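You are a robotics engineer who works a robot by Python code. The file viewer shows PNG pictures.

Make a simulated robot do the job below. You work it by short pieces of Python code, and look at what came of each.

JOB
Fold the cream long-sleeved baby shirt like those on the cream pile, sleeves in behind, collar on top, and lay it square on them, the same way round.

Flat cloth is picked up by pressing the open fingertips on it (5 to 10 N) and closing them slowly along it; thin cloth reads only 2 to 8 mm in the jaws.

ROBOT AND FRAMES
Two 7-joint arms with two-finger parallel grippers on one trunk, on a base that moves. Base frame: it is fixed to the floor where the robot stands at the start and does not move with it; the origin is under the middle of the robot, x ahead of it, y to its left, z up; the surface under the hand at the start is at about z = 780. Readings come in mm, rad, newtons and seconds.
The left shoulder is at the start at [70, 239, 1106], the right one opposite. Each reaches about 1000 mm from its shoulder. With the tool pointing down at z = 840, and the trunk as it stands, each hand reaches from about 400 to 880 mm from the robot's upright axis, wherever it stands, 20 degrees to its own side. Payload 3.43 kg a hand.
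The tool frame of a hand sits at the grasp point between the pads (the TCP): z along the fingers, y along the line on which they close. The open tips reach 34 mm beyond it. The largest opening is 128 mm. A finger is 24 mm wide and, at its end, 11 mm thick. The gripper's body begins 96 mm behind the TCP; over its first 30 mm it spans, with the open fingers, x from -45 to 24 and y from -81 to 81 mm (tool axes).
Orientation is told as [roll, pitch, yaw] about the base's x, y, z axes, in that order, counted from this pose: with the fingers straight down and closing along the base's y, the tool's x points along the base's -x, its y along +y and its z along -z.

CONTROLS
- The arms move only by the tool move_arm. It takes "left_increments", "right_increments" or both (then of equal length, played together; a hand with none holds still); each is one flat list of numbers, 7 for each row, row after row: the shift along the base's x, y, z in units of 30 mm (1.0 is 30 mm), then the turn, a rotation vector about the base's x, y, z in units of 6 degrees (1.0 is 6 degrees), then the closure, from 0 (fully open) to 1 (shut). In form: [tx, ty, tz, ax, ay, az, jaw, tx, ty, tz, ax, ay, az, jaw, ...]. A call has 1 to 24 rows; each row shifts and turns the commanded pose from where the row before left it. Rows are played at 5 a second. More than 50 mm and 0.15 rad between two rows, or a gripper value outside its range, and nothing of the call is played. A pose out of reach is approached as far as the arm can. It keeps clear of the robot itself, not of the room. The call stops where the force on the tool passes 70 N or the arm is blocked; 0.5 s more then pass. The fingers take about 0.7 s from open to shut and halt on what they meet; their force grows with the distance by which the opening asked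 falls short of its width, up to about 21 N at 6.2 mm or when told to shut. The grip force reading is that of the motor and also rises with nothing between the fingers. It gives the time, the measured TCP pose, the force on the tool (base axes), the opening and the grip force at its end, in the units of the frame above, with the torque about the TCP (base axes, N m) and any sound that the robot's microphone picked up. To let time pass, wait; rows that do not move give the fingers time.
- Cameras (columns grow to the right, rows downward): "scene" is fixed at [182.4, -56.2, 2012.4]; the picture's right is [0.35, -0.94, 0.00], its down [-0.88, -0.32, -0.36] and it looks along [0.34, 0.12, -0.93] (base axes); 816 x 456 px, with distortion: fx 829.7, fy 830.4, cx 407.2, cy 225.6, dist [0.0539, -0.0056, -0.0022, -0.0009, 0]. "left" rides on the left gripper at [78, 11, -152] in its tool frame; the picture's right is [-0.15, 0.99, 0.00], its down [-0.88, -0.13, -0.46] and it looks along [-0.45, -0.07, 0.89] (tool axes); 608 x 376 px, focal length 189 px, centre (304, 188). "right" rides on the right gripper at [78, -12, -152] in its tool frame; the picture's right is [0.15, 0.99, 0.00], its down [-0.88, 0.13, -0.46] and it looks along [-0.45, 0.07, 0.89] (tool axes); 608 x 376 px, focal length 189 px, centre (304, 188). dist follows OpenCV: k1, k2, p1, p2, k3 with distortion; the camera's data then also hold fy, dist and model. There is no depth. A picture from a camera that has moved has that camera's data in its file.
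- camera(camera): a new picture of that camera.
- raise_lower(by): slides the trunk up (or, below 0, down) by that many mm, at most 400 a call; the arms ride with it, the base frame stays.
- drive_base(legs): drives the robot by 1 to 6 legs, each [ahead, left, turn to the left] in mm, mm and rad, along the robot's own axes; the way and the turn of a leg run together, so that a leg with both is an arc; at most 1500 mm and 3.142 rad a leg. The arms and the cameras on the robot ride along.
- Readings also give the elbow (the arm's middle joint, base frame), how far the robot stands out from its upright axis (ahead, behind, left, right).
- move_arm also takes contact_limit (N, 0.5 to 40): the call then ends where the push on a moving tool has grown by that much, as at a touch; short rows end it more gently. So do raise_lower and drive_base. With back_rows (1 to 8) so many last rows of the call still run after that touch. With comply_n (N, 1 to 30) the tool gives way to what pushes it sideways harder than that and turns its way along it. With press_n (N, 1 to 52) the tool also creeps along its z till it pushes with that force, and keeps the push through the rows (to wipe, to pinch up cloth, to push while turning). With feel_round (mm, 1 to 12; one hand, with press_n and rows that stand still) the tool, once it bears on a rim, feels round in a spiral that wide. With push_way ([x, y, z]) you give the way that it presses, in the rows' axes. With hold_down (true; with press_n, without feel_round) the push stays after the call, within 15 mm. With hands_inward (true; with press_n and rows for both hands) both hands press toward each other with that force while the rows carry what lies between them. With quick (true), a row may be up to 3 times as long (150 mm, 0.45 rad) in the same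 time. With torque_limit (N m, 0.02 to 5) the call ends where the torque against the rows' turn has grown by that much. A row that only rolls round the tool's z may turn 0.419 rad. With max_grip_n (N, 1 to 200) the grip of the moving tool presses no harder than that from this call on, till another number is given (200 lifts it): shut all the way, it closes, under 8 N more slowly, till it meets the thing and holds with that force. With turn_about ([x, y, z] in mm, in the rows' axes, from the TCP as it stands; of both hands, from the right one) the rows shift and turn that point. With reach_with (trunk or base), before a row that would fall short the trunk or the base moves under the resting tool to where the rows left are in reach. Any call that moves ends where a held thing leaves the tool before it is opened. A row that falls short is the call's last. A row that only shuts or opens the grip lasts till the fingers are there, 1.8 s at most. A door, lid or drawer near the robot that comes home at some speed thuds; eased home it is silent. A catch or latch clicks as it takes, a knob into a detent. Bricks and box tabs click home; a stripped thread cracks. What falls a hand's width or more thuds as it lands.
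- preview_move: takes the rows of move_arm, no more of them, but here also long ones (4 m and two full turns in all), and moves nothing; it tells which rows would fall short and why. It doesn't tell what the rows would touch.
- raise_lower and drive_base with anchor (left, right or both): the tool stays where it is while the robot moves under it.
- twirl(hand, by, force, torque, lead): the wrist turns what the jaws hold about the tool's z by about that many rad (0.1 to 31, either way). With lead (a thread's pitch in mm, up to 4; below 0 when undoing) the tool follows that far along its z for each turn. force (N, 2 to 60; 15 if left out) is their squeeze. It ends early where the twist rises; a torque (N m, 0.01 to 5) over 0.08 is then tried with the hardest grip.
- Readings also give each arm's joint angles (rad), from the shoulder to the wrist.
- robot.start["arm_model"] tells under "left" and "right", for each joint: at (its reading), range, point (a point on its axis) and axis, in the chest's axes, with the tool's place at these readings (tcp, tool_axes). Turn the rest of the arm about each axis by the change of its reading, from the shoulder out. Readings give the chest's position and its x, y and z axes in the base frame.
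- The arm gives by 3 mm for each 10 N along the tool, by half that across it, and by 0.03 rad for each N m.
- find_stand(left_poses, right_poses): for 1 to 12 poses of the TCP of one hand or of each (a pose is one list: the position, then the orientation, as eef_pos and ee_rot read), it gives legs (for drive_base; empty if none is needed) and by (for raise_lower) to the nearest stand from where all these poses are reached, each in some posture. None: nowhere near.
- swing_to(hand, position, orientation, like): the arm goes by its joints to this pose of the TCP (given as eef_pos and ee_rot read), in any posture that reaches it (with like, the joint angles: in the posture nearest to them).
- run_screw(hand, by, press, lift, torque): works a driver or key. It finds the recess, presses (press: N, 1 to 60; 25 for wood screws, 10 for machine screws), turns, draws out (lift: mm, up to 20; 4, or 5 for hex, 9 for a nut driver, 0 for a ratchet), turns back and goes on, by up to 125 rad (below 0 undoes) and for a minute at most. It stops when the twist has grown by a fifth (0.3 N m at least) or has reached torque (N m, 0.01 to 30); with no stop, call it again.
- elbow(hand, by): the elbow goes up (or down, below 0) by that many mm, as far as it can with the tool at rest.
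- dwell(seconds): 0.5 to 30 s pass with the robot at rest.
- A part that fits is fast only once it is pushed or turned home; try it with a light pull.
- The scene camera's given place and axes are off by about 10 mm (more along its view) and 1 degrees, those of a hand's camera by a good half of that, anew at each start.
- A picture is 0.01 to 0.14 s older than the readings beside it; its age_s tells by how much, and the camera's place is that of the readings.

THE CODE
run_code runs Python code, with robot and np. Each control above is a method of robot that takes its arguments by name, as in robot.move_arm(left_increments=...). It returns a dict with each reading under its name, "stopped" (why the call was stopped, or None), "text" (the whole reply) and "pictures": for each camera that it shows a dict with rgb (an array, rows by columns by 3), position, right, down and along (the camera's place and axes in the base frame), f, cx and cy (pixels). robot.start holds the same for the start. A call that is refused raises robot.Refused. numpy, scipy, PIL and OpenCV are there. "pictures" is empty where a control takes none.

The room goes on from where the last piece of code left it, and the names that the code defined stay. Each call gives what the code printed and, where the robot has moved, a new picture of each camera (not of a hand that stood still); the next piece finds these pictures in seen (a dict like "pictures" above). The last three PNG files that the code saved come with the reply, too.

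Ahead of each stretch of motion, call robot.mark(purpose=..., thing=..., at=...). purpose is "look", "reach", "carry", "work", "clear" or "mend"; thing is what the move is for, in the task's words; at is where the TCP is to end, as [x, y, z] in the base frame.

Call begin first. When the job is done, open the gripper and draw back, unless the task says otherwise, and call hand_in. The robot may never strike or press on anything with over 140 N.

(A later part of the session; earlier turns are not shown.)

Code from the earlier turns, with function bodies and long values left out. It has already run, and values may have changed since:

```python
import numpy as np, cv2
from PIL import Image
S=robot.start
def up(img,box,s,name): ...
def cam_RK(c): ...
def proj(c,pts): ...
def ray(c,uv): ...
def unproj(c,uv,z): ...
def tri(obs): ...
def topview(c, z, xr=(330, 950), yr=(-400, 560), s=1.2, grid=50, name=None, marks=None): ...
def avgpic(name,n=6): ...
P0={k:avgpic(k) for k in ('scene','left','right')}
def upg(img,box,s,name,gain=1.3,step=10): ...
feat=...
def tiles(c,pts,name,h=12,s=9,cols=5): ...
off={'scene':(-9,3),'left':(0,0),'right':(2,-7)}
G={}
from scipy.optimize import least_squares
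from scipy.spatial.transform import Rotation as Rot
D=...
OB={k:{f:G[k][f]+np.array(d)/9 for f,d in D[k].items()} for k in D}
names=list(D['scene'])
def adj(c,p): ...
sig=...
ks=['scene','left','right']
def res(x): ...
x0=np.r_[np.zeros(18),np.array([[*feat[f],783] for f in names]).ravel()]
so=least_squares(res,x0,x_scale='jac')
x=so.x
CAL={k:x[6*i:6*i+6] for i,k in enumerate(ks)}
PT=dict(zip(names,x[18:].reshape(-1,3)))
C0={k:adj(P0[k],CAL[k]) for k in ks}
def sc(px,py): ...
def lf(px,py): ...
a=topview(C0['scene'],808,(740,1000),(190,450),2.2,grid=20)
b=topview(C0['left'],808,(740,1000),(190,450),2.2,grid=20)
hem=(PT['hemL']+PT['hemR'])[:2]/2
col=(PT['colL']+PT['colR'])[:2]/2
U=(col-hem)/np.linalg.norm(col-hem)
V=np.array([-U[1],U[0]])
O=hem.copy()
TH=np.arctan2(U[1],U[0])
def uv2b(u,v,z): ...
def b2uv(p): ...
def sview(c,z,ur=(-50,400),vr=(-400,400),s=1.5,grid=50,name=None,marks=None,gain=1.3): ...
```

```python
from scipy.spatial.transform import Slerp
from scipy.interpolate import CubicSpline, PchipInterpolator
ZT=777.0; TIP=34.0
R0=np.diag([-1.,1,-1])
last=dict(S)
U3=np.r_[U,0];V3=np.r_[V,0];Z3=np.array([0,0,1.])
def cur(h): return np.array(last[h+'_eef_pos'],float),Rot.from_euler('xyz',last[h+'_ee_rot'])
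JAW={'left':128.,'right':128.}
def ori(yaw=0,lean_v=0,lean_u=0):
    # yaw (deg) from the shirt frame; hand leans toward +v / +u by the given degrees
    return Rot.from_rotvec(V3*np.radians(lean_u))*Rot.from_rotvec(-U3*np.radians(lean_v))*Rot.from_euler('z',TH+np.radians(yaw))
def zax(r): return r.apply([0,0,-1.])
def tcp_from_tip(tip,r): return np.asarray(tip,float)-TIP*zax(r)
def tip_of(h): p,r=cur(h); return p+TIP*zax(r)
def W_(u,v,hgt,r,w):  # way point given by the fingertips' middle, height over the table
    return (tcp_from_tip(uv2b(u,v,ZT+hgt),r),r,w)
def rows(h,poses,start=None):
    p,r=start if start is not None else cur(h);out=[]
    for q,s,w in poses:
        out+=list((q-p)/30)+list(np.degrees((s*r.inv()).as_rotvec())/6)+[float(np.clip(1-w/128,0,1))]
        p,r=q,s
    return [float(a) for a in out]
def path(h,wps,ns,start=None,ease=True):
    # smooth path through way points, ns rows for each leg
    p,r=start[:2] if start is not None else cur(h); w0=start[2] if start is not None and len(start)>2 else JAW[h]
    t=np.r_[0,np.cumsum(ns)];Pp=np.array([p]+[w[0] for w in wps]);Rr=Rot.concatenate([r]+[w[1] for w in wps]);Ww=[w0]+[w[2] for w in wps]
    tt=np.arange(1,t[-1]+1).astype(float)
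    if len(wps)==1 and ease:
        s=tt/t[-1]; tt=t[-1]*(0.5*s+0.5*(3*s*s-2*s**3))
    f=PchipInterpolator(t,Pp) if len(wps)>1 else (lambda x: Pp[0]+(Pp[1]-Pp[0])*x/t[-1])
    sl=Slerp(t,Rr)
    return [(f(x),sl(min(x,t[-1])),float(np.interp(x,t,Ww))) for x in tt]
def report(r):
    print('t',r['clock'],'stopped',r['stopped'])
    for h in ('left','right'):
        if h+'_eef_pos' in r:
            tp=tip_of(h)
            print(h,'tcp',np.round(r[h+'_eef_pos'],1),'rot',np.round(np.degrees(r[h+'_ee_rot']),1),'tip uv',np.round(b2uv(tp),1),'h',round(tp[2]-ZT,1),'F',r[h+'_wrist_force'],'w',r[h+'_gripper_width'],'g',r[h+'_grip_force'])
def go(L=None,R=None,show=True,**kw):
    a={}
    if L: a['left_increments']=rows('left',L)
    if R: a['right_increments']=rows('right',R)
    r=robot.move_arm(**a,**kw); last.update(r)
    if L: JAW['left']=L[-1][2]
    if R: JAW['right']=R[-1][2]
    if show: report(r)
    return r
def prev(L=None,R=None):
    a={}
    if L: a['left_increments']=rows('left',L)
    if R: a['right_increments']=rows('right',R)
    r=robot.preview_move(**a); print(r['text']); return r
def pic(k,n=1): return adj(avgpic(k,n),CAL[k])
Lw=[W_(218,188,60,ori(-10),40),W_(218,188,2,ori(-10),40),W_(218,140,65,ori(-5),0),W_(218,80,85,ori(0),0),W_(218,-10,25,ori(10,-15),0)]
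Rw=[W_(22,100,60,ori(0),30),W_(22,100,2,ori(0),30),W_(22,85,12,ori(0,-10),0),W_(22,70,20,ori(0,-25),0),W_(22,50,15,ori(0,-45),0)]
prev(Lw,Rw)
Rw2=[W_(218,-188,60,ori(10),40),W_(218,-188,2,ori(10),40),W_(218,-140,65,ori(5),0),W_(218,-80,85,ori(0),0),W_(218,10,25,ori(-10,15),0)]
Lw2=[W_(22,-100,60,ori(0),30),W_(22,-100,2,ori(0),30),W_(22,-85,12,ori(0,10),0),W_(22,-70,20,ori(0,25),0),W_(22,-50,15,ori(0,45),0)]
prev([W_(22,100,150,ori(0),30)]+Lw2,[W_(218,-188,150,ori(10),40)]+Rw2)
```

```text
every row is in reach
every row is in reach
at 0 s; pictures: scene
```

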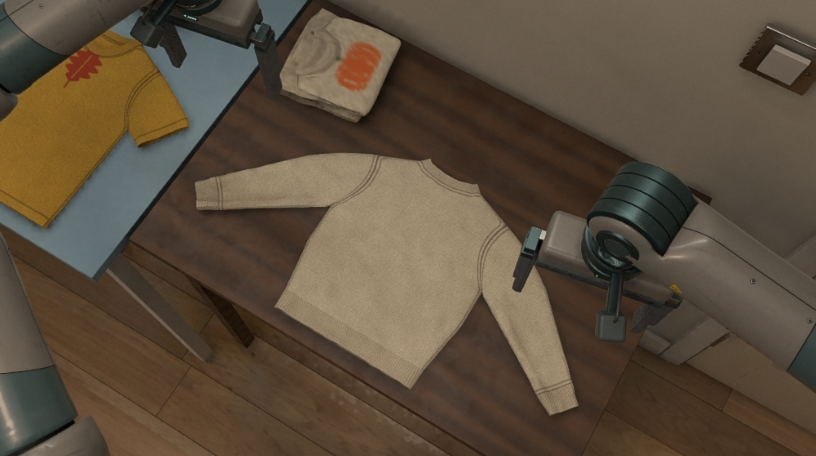

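```python
Lp=W_(226,186,35,ori(-10),42); Rp=W_(22,100,35,ori(0),32)
robot.mark(purpose='reach',thing='left sleeve root and left hem corner of the cream shirt',at=[float(a) for a in Lp[0]])
r=go(path('left',[Lp],[16]),path('right',[Rp],[16]))
print(r['text'])
cl=pic('left',3);cr=pic('right',3)
upg(cr['rgb'],(204,100,404,260),5,'a.png',1.1,20)
a=sview(cr,780,(-50,100),(20,180),3.5,10,gain=1.0);b=sview(cl,780,(160,310),(110,270),3.5,10,gain=1.2)
Image.fromarray(np.hstack([a,b])).save('b.png')
```

```text
t 4.7 stopped None
left tcp [672.2 265.2 847. ] rot [  0.2   0.  -20.3] tip uv [224.8 185.4] h 36.0 F [0.3, 0.1, -0.1] w 42.2 g 0.1
right tcp [455.8 217.2 846.5] rot [  0.    0.1 -10. ] tip uv [20.5 99.3] h 35.5 F [0.2, 0.0, 0.4] w 32.2 g 0.0
clock: 4.7
left_eef_pos: [672.2, 265.2, 847.0]
left_ee_rot: [0.003, 0.0, -0.354]
left_wrist_force: [0.3, 0.1, -0.1]
left_torque: [-0.02, 0.06, 0.01]
left_gripper_width: 42.2
left_grip_force: 0.1
left_joint angles: [1.745, 0.675, -1.909, 1.541, 1.709, -1.349, 0.475]
left_elbow: [420.0, 483.0, 1156.0]
right_eef_pos: [455.8, 217.2, 846.5]
right_ee_rot: [0.0, 0.002, -0.175]
right_wrist_force: [0.2, 0.0, 0.4]
right_torque: [0.0, 0.02, 0.0]
right_gripper_width: 32.2
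right_grip_force: 0.0
right_joint angles: [1.785, -0.237, -1.848, 1.56, -1.351, 1.25, -1.234]
right_elbow: [471.0, -108.0, 1184.0]
left joints allow a turn about the tool's z of: [3.316, -2.618]
right joints allow a turn about the tool's z of: [3.142, -1.745]
trunk travel left (down, up): [-586.0, 354.0]
robot x, y, heading: [0.8, -2.9, -0.005]
stands out: [730.0, 300.0, 570.0, 310.0]
chest position: [5.0, 2.1, 1104.9]
chest axes: [[1.0, 0.0, -0.0045], [0.0, 1.0, -0.0019], [0.0045, 0.0019, 1.0]]
at 5 s; pictures: scene, right, left, a.png, b.png
```

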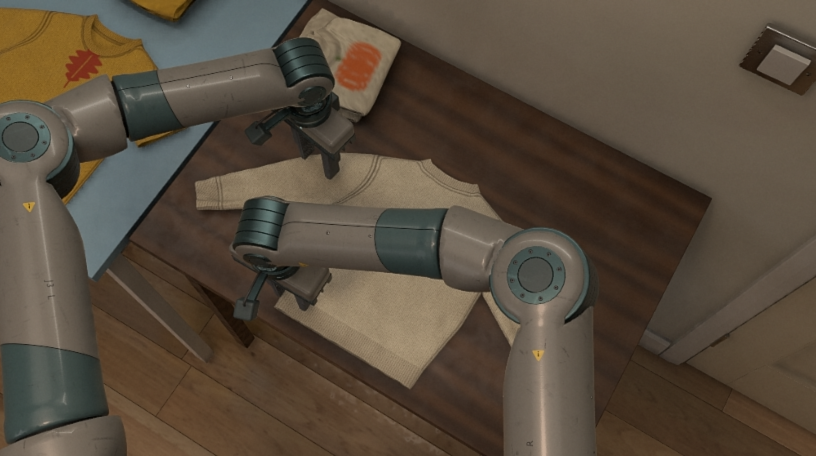

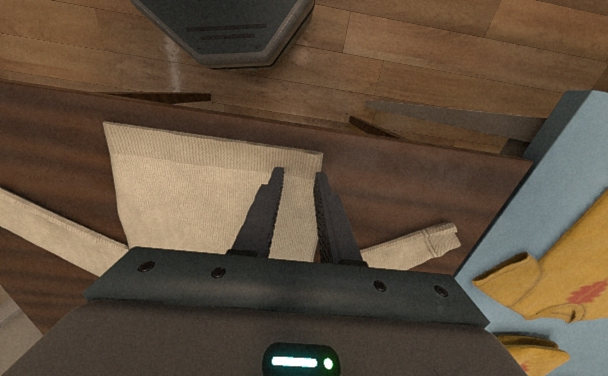

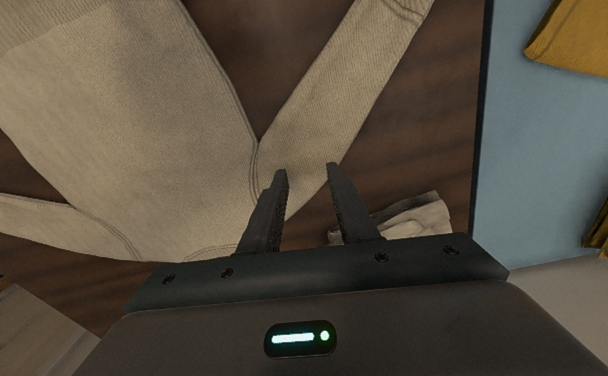

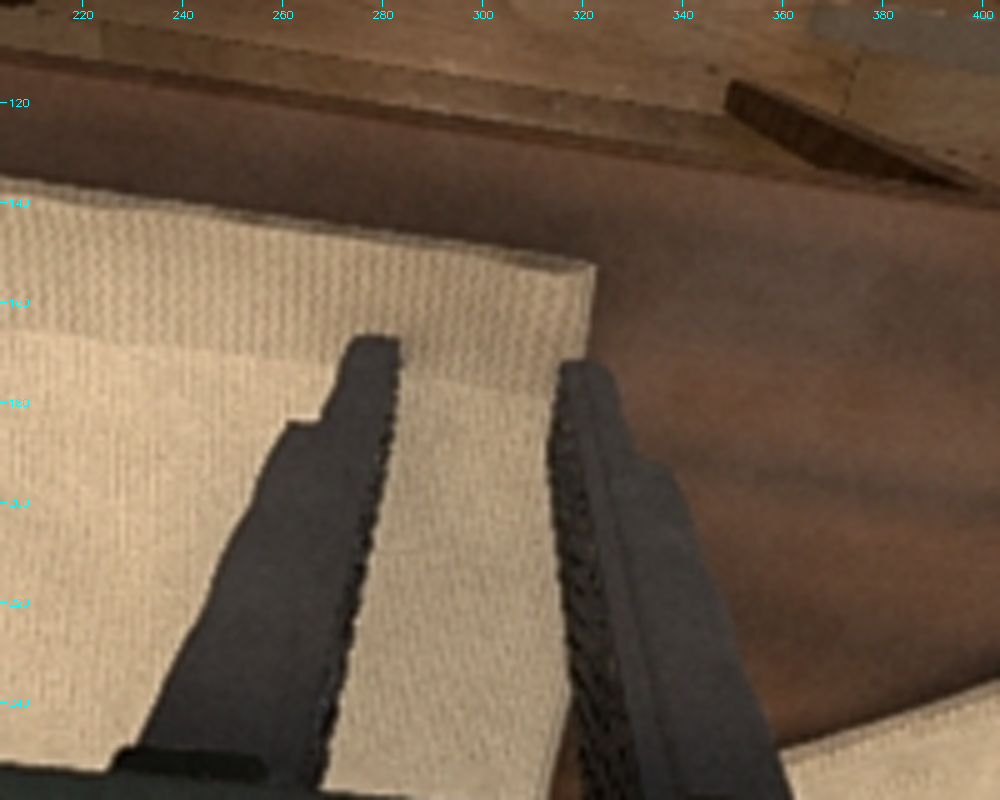

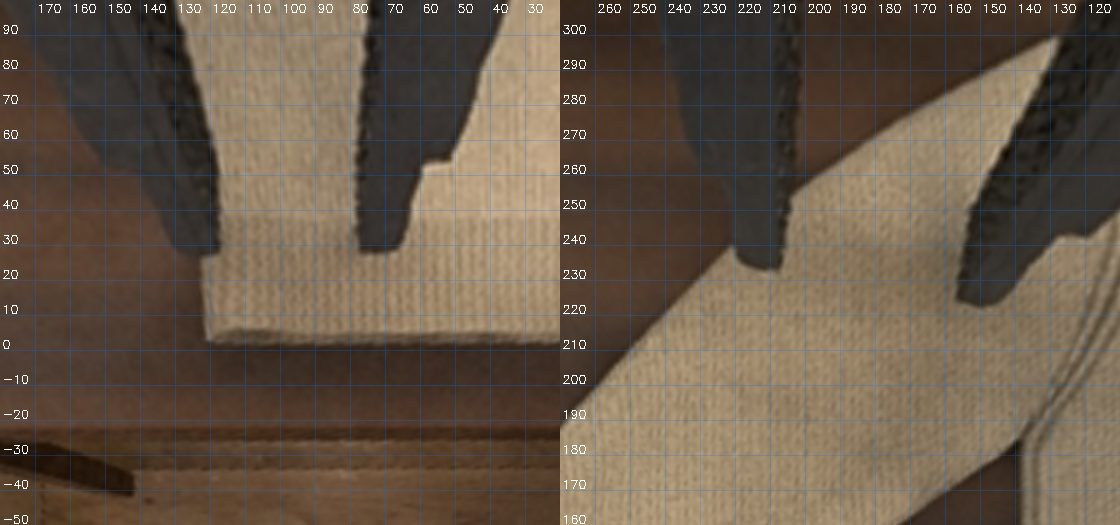

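```python
def toolpts(h,pts):
    p,r=cur(h); return p+r.apply(np.asarray(pts,float)@R0.T)
print(proj(cr,toolpts('right',[(9,-16,34),(9,16,34),(12,-16,34),(12,16,34)])))
Lp=W_(224,186,8,ori(-10),42); Rp=W_(23,99,8,ori(0),32)
robot.mark(purpose='reach',thing='left sleeve root and left hem corner of the cream shirt',at=[float(a) for a in Lp[0]])
r=go(path('left',[Lp],[4]),path('right',[Rp],[4]))
def hold(h,n,w=None):
    p,r=cur(h); return [(p,r,JAW[h] if w is None else w)]*n
r=go(hold('left',5),hold('right',5),press_n=7)
print(r['text'])
```

```text
[[287.784 164.523]
 [318.442 168.665]
 [288.09  161.766]
 [318.956 165.967]]
t 6.0 stopped None
left tcp [671.4 266.5 819.4] rot [ -0.2  -0.2 -20.3] tip uv [223.9 186.3] h 8.4 F [-0.4, -0.2, 0.3] w 42.2 g 0.0
right tcp [457.8 216.2 819.7] rot [  0.1  -0.2 -10.6] tip uv [22.8 98.8] h 8.7 F [-0.4, -0.3, 0.2] w 32.2 g 0.1
t 7.1 stopped None
left tcp [671.6 266.1 816. ] rot [ -0.2  -0.3 -20.3] tip uv [224.2 186. ] h 5.0 F [-0.7, 0.2, 7.0] w 42.2 g 0.1
right tcp [457.9 216.1 816.3] rot [  0.   -0.3 -10.6] tip uv [23.  98.6] h 5.3 F [-0.2, -1.1, 7.2] w 32.2 g 0.1
clock: 7.1
left_eef_pos: [671.6, 266.1, 816.0]
left_ee_rot: [-0.004, -0.005, -0.354]
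left_wrist_force: [-0.7, 0.2, 7.0]
left_mean force: [-0.2, 0.14, 3.96]
left_torque: [0.05, 0.02, 0.01]
left_gripper_width: 42.2
left_grip_force: 0.1
left_joint angles: [1.691, 0.677, -1.909, 1.532, 1.676, -1.306, 0.471]
left_elbow: [422.0, 484.0, 1137.0]
right_eef_pos: [457.9, 216.1, 816.3]
right_ee_rot: [0.0, -0.005, -0.185]
right_wrist_force: [-0.2, -1.1, 7.2]
right_mean force: [-0.14, -0.7, 4.42]
right_torque: [-0.09, 0.01, 0.02]
right_gripper_width: 32.2
right_grip_force: 0.1
right_joint angles: [1.742, -0.248, -1.89, 1.546, -1.393, 1.22, -1.218]
right_elbow: [473.0, -104.0, 1165.0]
left joints allow a turn about the tool's z of: [3.316, -2.443]
right joints allow a turn about the tool's z of: [3.491, -1.745]
trunk travel left (down, up): [-586.0, 354.0]
robot x, y, heading: [0.8, -2.9, -0.005]
stands out: [730.0, 300.0, 570.0, 310.0]
chest position: [3.6, 1.5, 1105.1]
chest axes: [[1.0, 0.0, -0.0032], [0.0, 1.0, -0.0014], [0.0032, 0.0014, 1.0]]
at 7 s; pictures: scene, right, left
```

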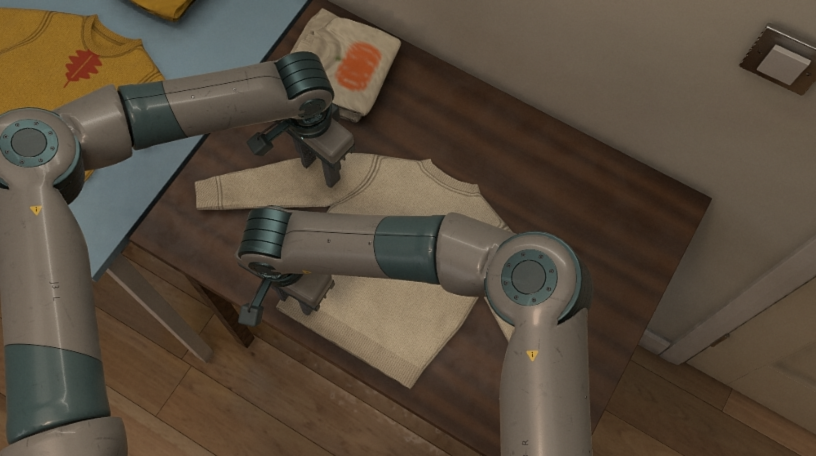

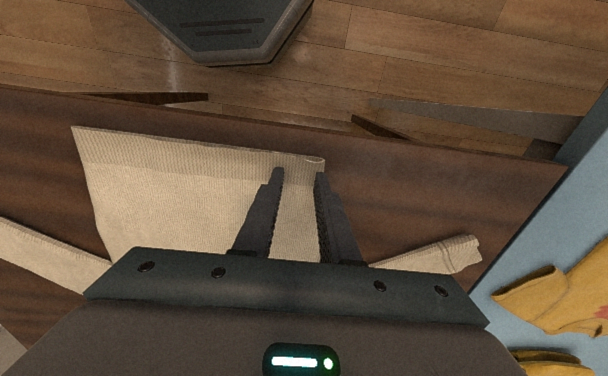

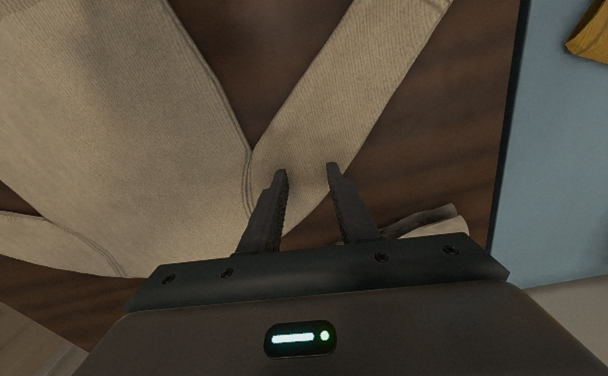

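```python
def pinch(h,n,dirv,frac=1.0,wend=5,extra=2):
    p,r=cur(h);w0=JAW[h];out=[]
    d=r.apply([0,1.,0]); d=d*np.sign(d@dirv) if dirv is not None else d*0
    d[2]=0
    for i in range(1,n+1):
        w=w0*(1-i/n); out.append((p+d*frac*(w0-max(w,wend))/2,r,w))
    return out+[out[-1]]*extra
robot.mark(purpose='reach',thing='pinch left sleeve root and left hem corner',at=[float(a) for a in cur('left')[0]])
r=go(pinch('left',8,-V3),pinch('right',8,-V3),press_n=7)
cl=pic('left',3);cr=pic('right',3)
a=upg(cr['rgb'],(244,120,364,240),5,None,1.1,20);b=upg(cl['rgb'],(244,120,364,240),5,None,1.3,20)
Image.fromarray(np.hstack([a,b])).save('a.png')
```

```text
t 14.1 stopped None
left tcp [665.8 249.3 816.1] rot [ -0.1   0.  -20.2] tip uv [221.4 168.5] h 5.1 F [0.4, 2.1, 7.1] w 3.4 g 2.7
right tcp [455.9 203.1 816.4] rot [  0.2   0.  -10.4] tip uv [23.2 85.6] h 5.4 F [0.0, 2.2, 6.8] w 3.7 g 21.0
at 14 s; pictures: scene, right, left, a.png
```

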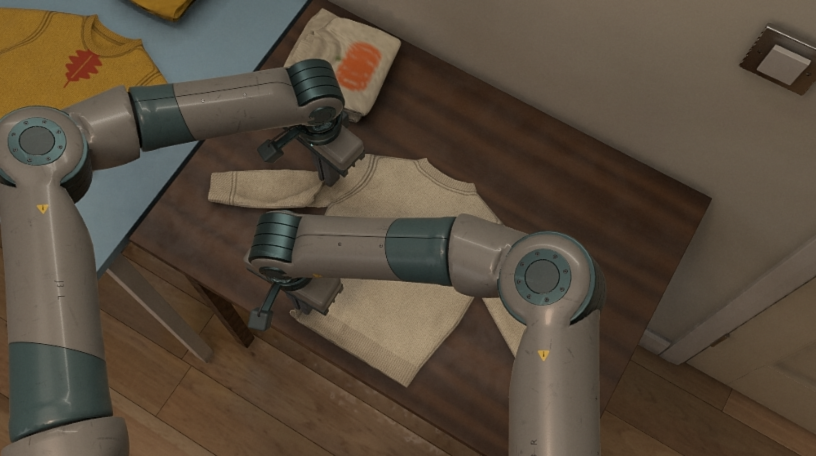

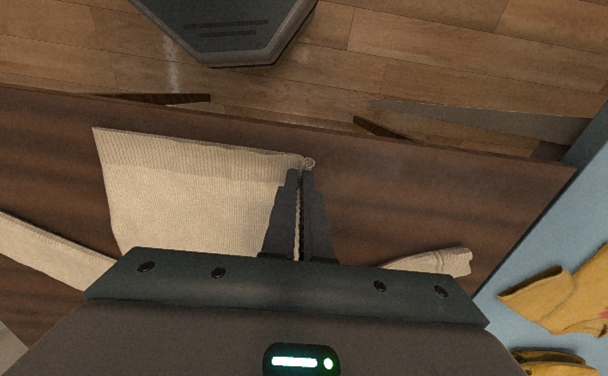

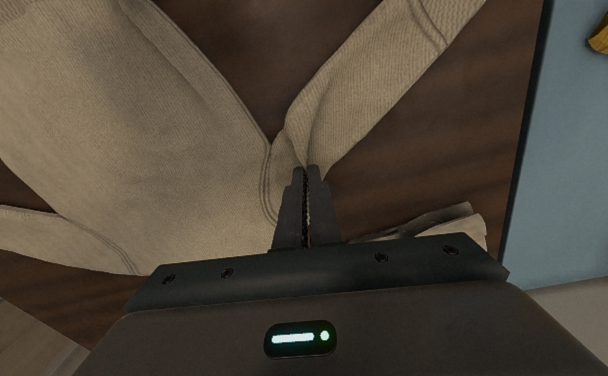

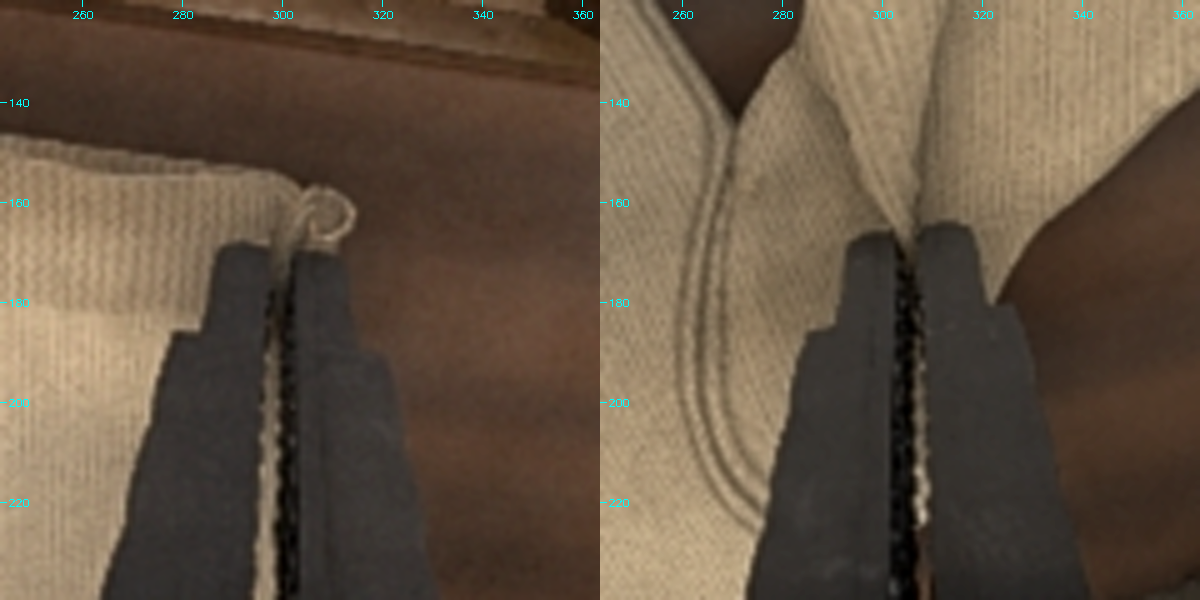

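```python
r=robot.camera(camera='scene'); print(r['text'][:900])
cs=pic('scene',3)
sview(cs,782,(-50,400),(-250,380),1.8,25,name='a.png')
a=sview(cr,782,(-50,200),(-160,180),1.8,25,gain=1.0);b=sview(cl,782,(100,350),(-100,240),1.8,25,gain=1.2)
Image.fromarray(np.hstack([a,b])).save('b.png')
```

```text
taken
at 14 s; pictures: a.png, b.png
```

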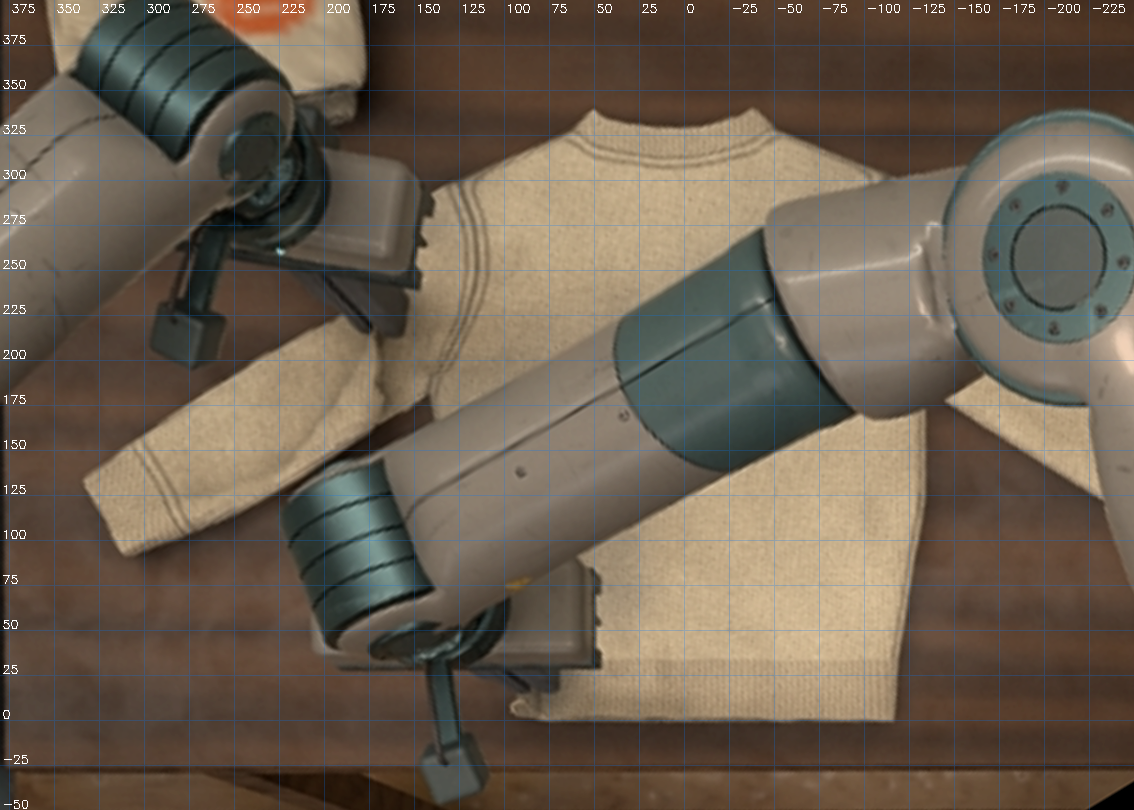

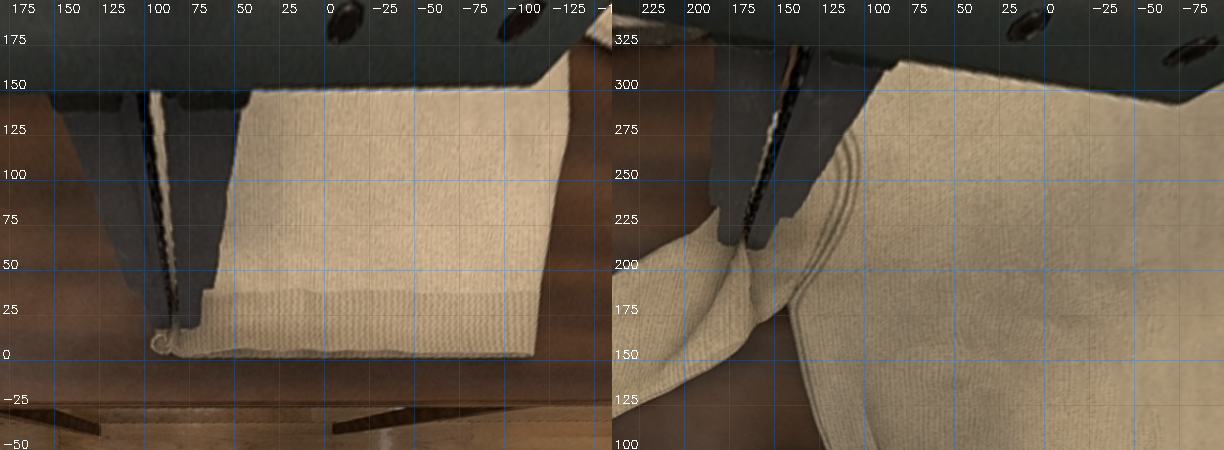

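```python
Lw=[W_(221,153,27,ori(-8),0),W_(221,128,56,ori(-5),0),W_(221,100,77,ori(-2),0),W_(221,74,79,ori(2),0),W_(221,47,63,ori(5,-4),0),W_(221,27,42,ori(8,-8),0),W_(221,16,27,ori(10,-10),0)]
Rw=[W_(23,82,11,ori(0,-3),0),W_(23,78,17,ori(0,-10),0),W_(23,74,22,ori(0,-19),0),W_(23,70,25,ori(0,-28),0),W_(23,66,25,ori(0,-36),0),W_(23,63,23,ori(0,-43),0),W_(23,62,21,ori(0,-48),0)]
ns=[3,2,2,2,2,2,3]
robot.mark(purpose='work',thing='fold the left side of the cream shirt in',at=[float(a) for a in Lw[-1][0]])
r=go(path('left',Lw,ns),path('right',Rw,ns))
def look(zs=785,ur=(-50,400),vr=(-250,330)):
    global cs,cl,cr
    cs=pic('scene',3);cl=pic('left',3);cr=pic('right',3)
    sview(cs,zs,ur,vr,1.8,25,name='a.png')
    upg(cl['rgb'],(130,0,480,260),3,'b.png',1.3,20);upg(cr['rgb'],(130,0,480,260),3,'c.png',1.1,20)
look()
```

```text
t 18.7 stopped None
left tcp [636.3  91.7 834.7] rot [ 9.8 -1.6 -0.4] tip uv [220.6  14.1] h 24.2 F [0.6, 1.2, -0.1] w 2.5 g 20.8
right tcp [446.  155.  817.1] rot [ 47.7  -0.1 -10.7] tip uv [22.3 61.5] h 17.2 F [-0.2, -1.9, 2.2] w 3.4 g 20.7
at 19 s; pictures: scene, right, left, a.png, b.png, c.png
```

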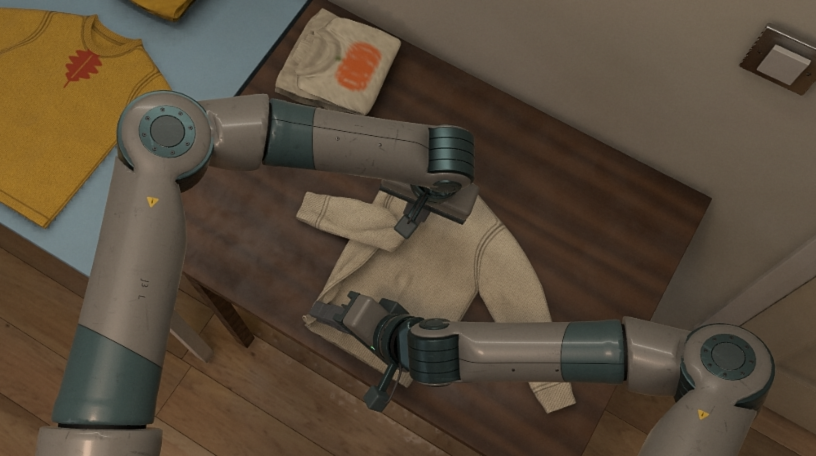

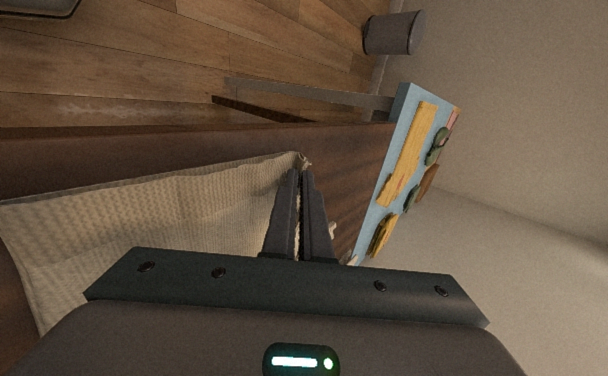

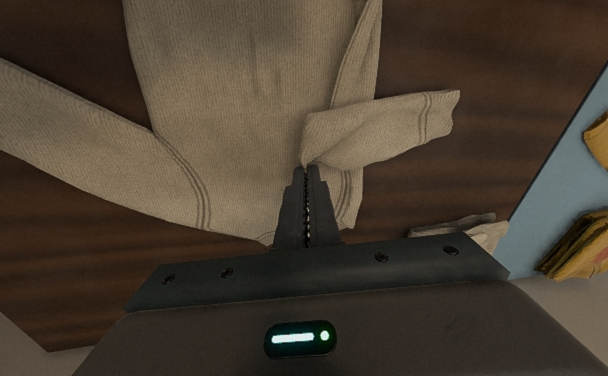

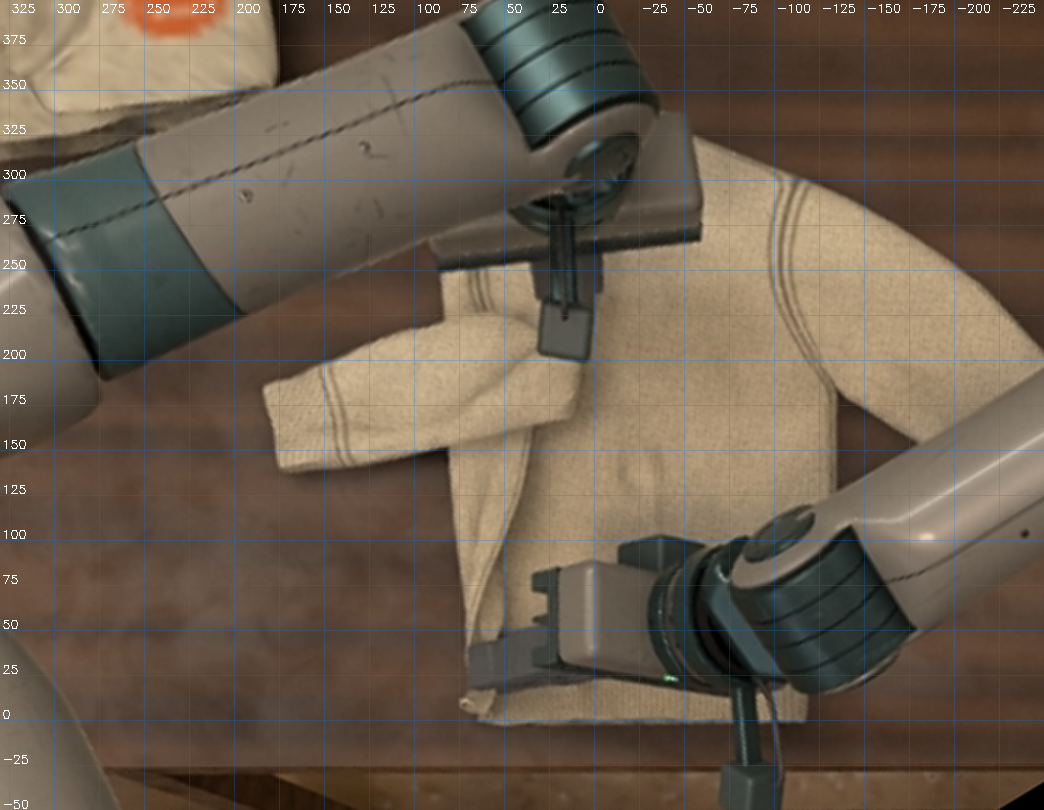

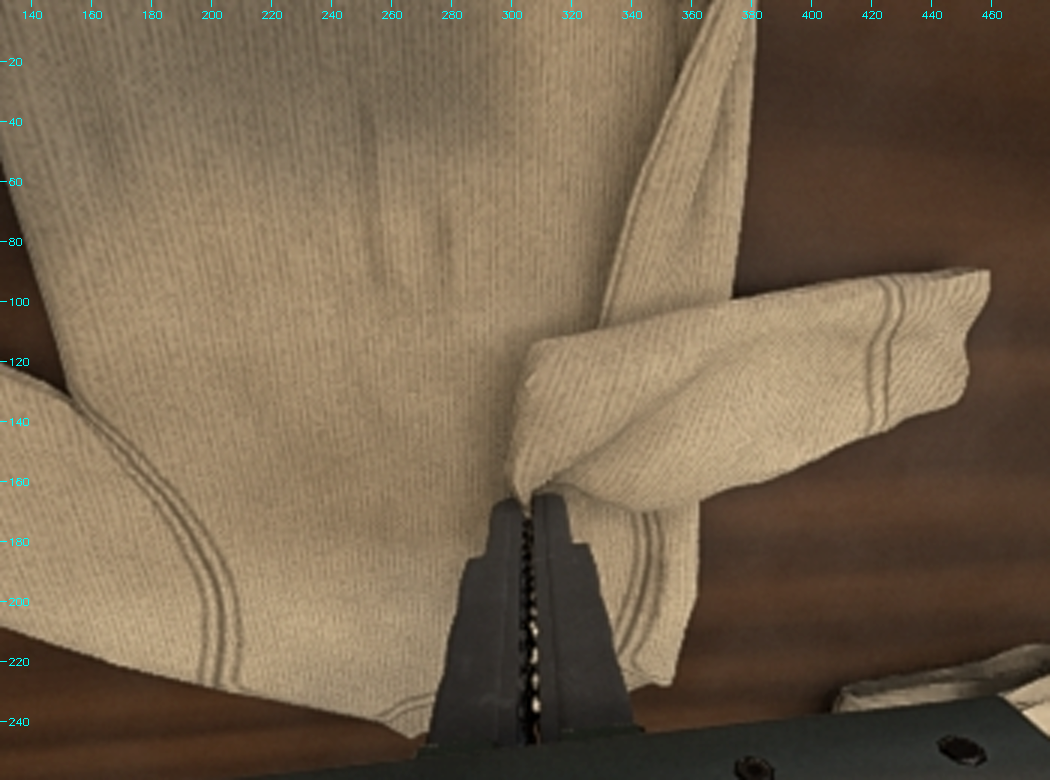

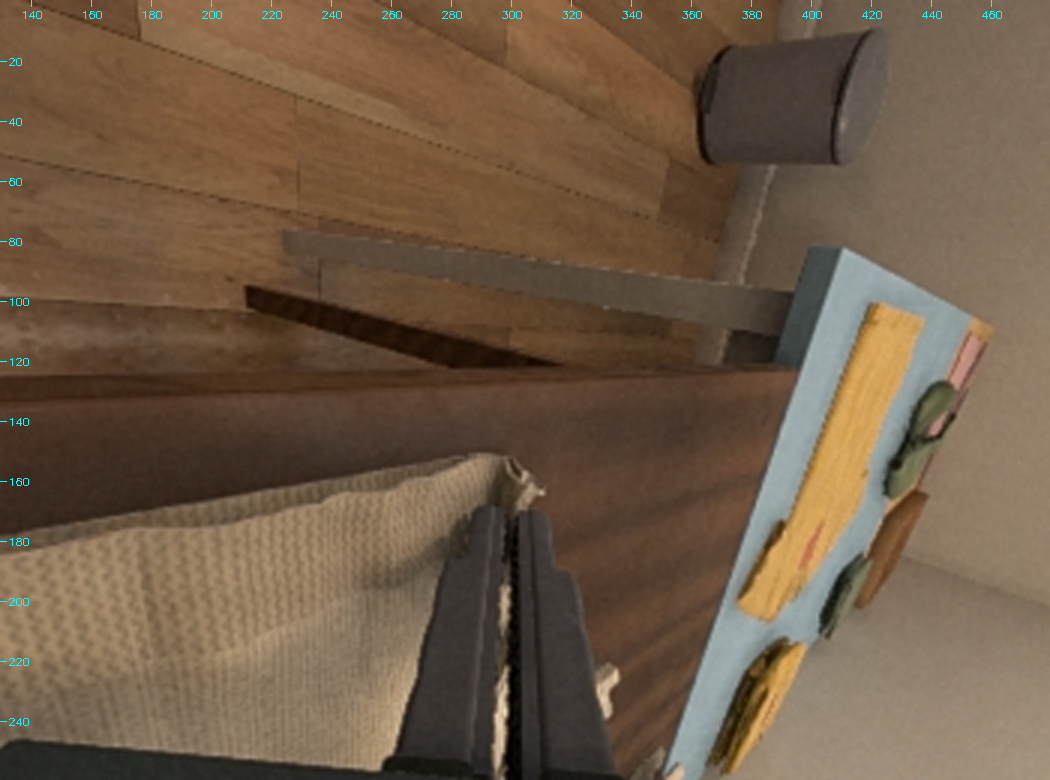

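```python
robot.mark(purpose='clear',thing='let go of the folded left side',at=[float(a) for a in W_(215,20,70,ori(12),36)[0]])
Lw=[W_(220,14,26,ori(10,-10),18),W_(220,14,29,ori(10,-10),36),W_(216,22,70,ori(12,-4),36)]
Rw=[W_(22,66,23,ori(0,-48),16),W_(22,70,29,ori(0,-48),34),W_(24,36,62,ori(0,-40),36)]
r=go(path('left',Lw,[2,2,4]),path('right',Rw,[2,2,4]))
Lw=[W_(190,95,80,ori(13),33),W_(165,157,45,ori(14),32)]
Rw=[W_(110,-90,110,ori(5,-15),40),W_(222,-178,70,ori(10),42)]
robot.mark(purpose='reach',thing='left cuff of the cream shirt',at=[float(a) for a in Lw[-1][0]])
r=go(path('left',Lw,[5,6]),path('right',Rw,[5,6]))
look()
```

```text
t 20.8 stopped None
left tcp [634.3 104.1 881. ] rot [ 4.  -0.8  1.6] tip uv [216.4  22.5] h 70.1 F [0.3, 0.0, -0.7] w 36.3 g 0.1
right tcp [445.1 133.3 865.4] rot [ 40.3   0.4 -10.5] tip uv [24.9 36.8] h 62.5 F [-0.7, -1.6, 1.2] w 34.4 g 0.1
t 23.6 stopped None
left tcp [607.6 248.6 856.1] rot [-0.1 -0.4  3.3] tip uv [164.5 157.4] h 45.1 F [-0.1, -0.4, -0.1] w 33.5 g 0.1
right tcp [603.4 -92.3 881.1] rot [-0.1  0.  -0.1] tip uv [ 221.3 -178.8] h 70.1 F [-0.3, -0.1, 0.4] w 40.3 g 0.0
at 24 s; pictures: scene, right, left, a.png, b.png, c.png
```

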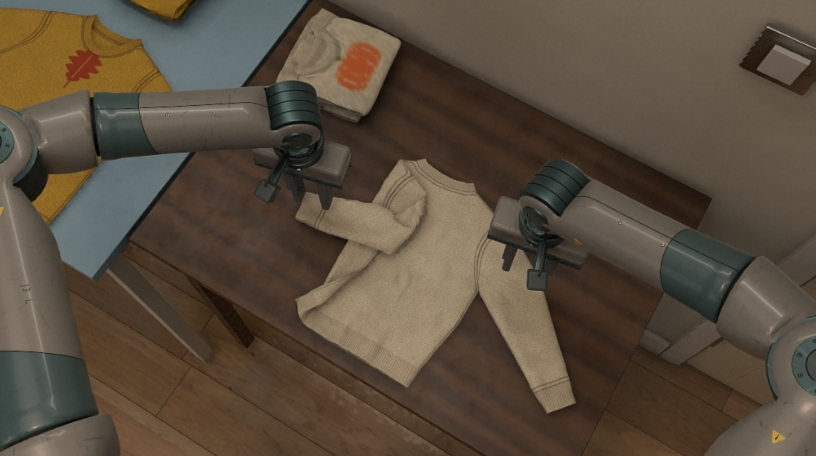

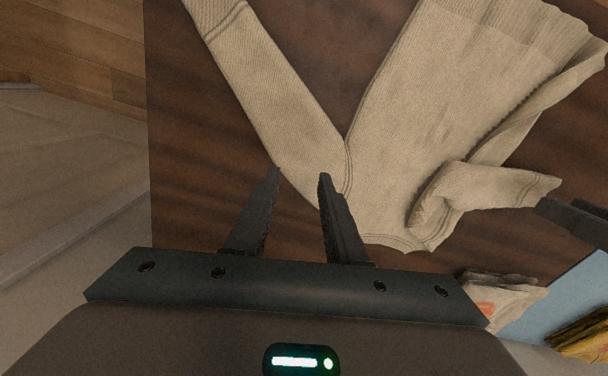

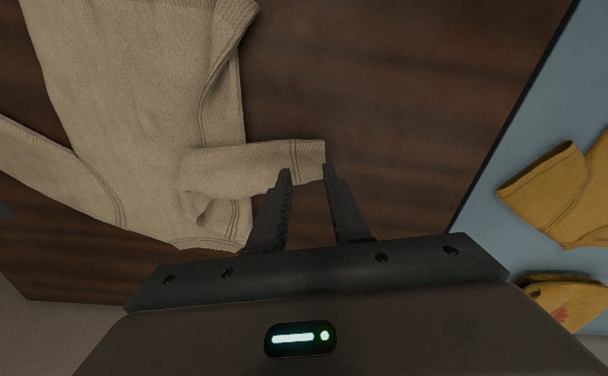

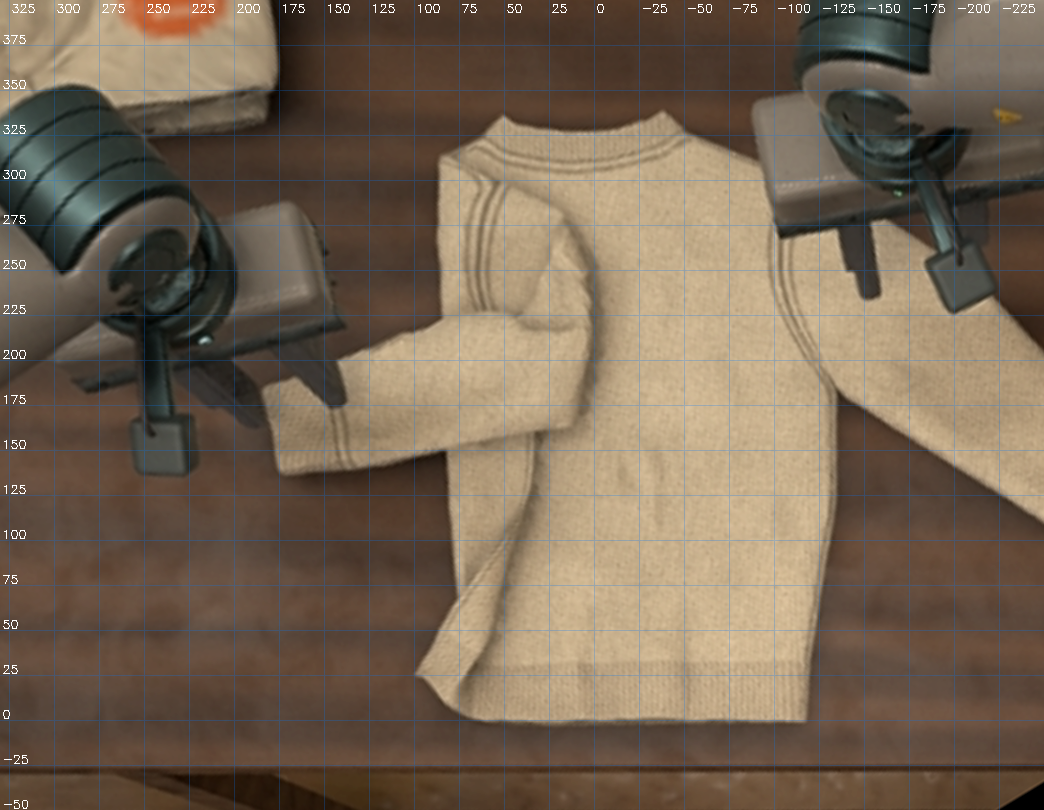

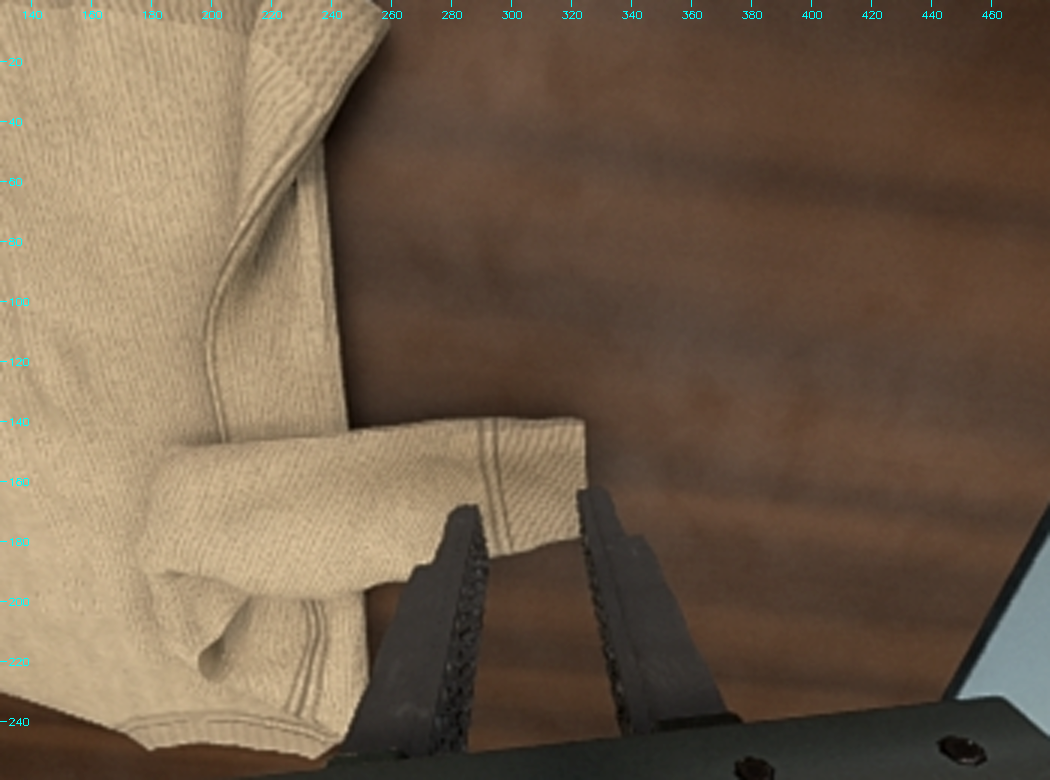

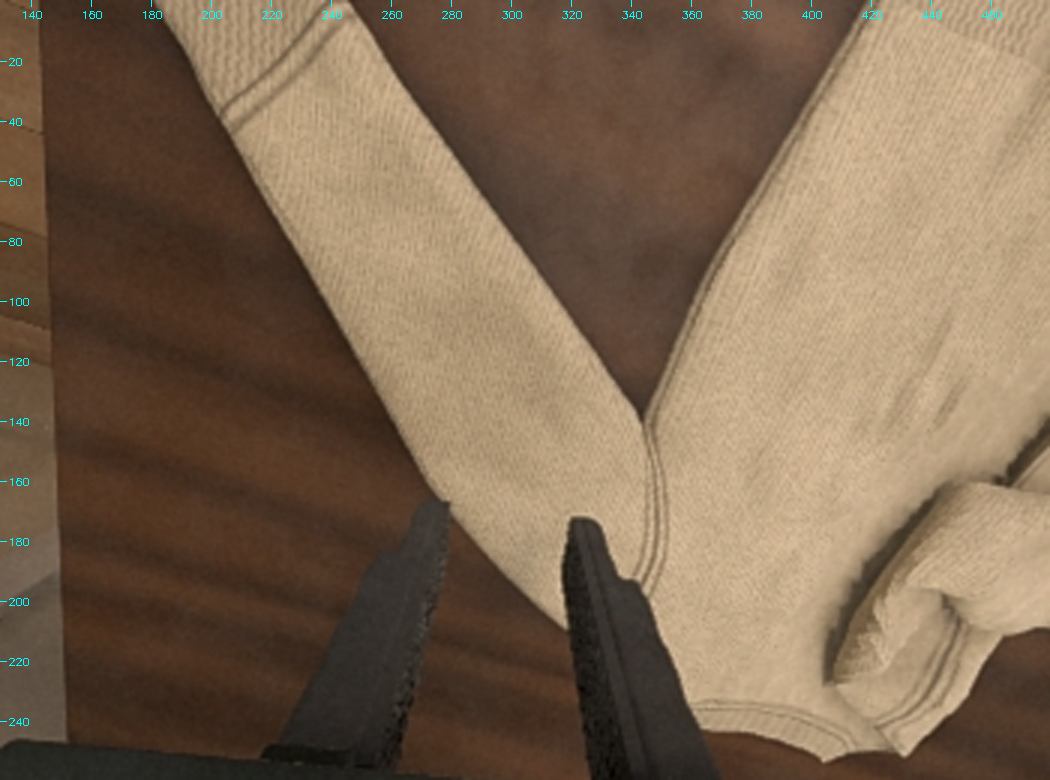

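```python
a=upg(cs['rgb'],(280,250,370,340),6,None,1.3,10);b=upg(cl['rgb'],(190,0,280,90),6,None,1.3,10)
Image.fromarray(np.hstack([a,b])).save('a.png')
a=upg(cr['rgb'],(488,0,608,120),6,'b.png',1.3,10)
def T(*obs):
    p,e=tri(obs); print('uv',np.round(b2uv(p),1),'h',round(p[2]-ZT,1),'err',np.round(e,1)); return p
T((cs,(296,299)),(cl,(259.5,8)))
sview(cl,783,(110,220),(90,220),6,10,name='c.png',gain=1.2)
for h,c in (('left',cl),('right',cr)):
    w=last[h+'_gripper_width']/2
    print(h,proj(c,toolpts(h,[(7,-w,34),(7,w,34)])))
```

```text
uv [25.8 98.9] h 7.6 err [1.5 1.5]
left [[290.702 168.907]
 [322.025 164.777]]
right [[283.66  165.787]
 [322.132 170.949]]
at 24 s; pictures: a.png, b.png, c.png
```

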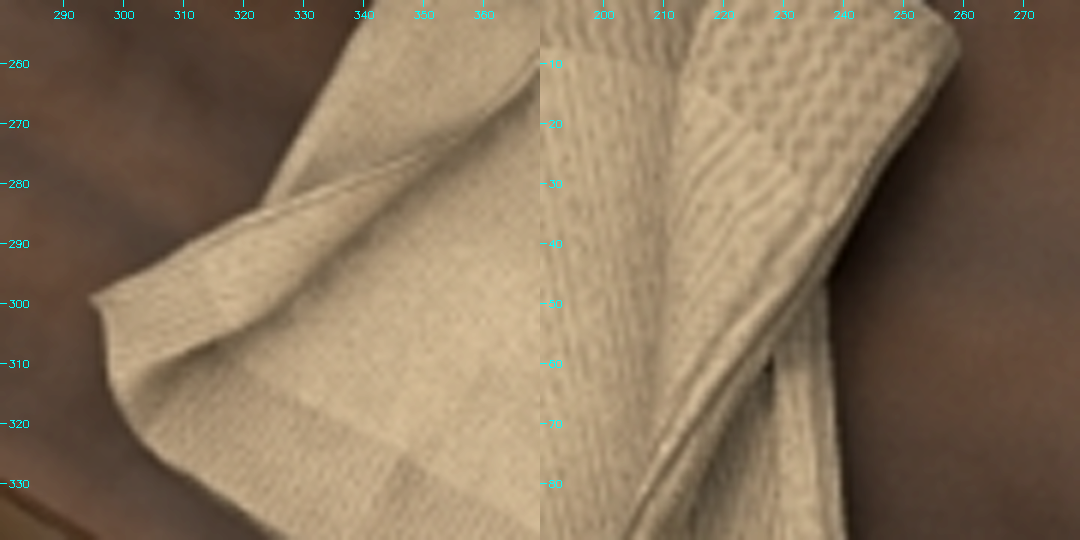

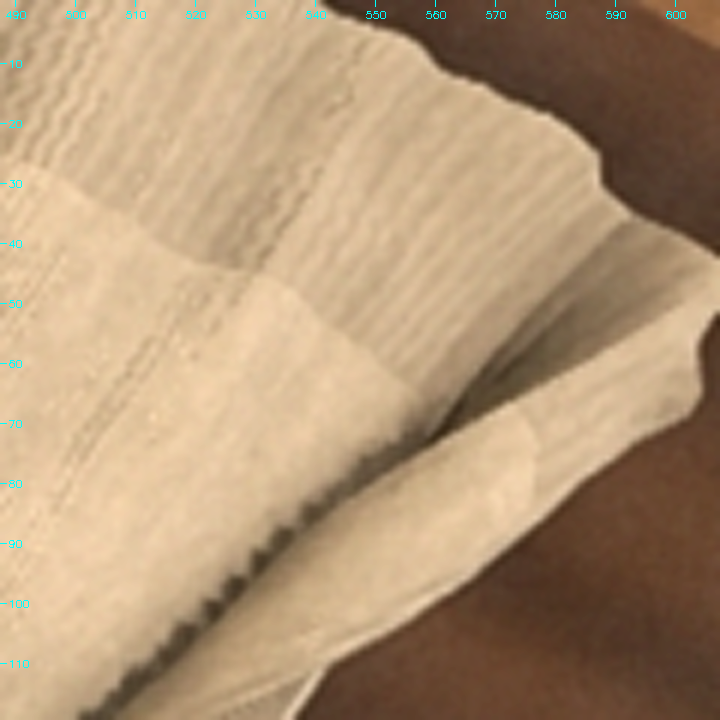

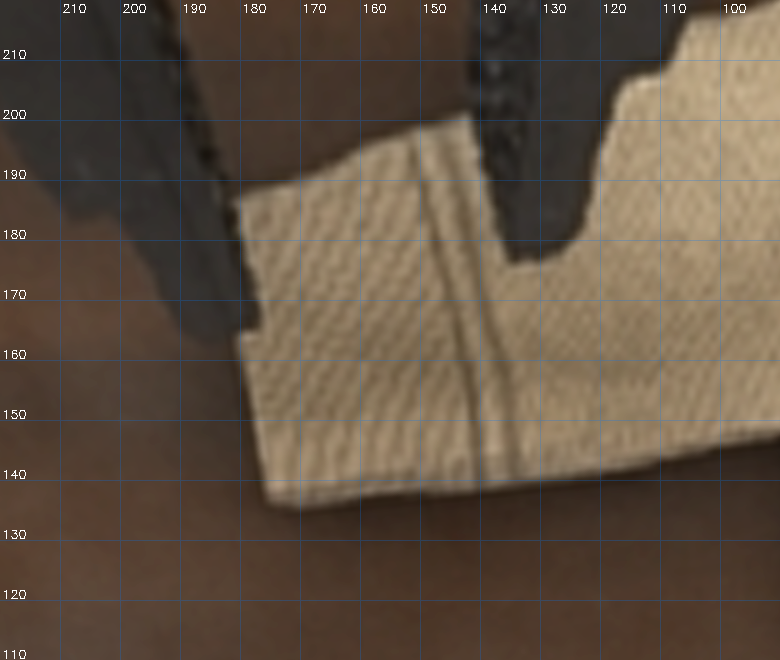

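```python
P1={k:avgpic(k,4) for k in ks}; last1=dict(last)
def toolpts_at(st,h,pts):
    p=np.array(st[h+'_eef_pos']);r=Rot.from_euler('xyz',st[h+'_ee_rot']); return p+r.apply(np.asarray(pts,float)@R0.T)
FT={'a':(12,-64,34),'b':(-12,-64,34),'c':(12,64,34),'d':(-12,64,34)}
GF={h:{n:proj(P0[h],toolpts_at(S,h,[p]))[0] for n,p in FT.items()} for h in ('left','right')}
tiles(P0['left'],GF['left'],'a.png',cols=4);tiles(P0['right'],GF['right'],'b.png',cols=4)
a=Image.open('a.png');b=Image.open('b.png');Image.fromarray(np.vstack([np.array(a),np.array(b)])).save('a.png')
f1={'colL':(337,50,783),'colR':(339,-39,783),'pitR':(181,-134,781),'shL':(314,86,785),'cuf':(136,175,783),'tabBR':(519.6,-380.5,778)}
G1={k:{f:proj(adj(P1[k],CAL[k]),uv2b(*p))[0] for f,p in f1.items()} for k in ks}
im=[]
for k in ks:
    tiles(P1[k],G1[k],'b.png',cols=6,h=10); im.append(np.array(Image.open('b.png')))
Image.fromarray(np.vstack(im)).save('b.png')
```

```text
at 24 s; pictures: a.png, b.png
```

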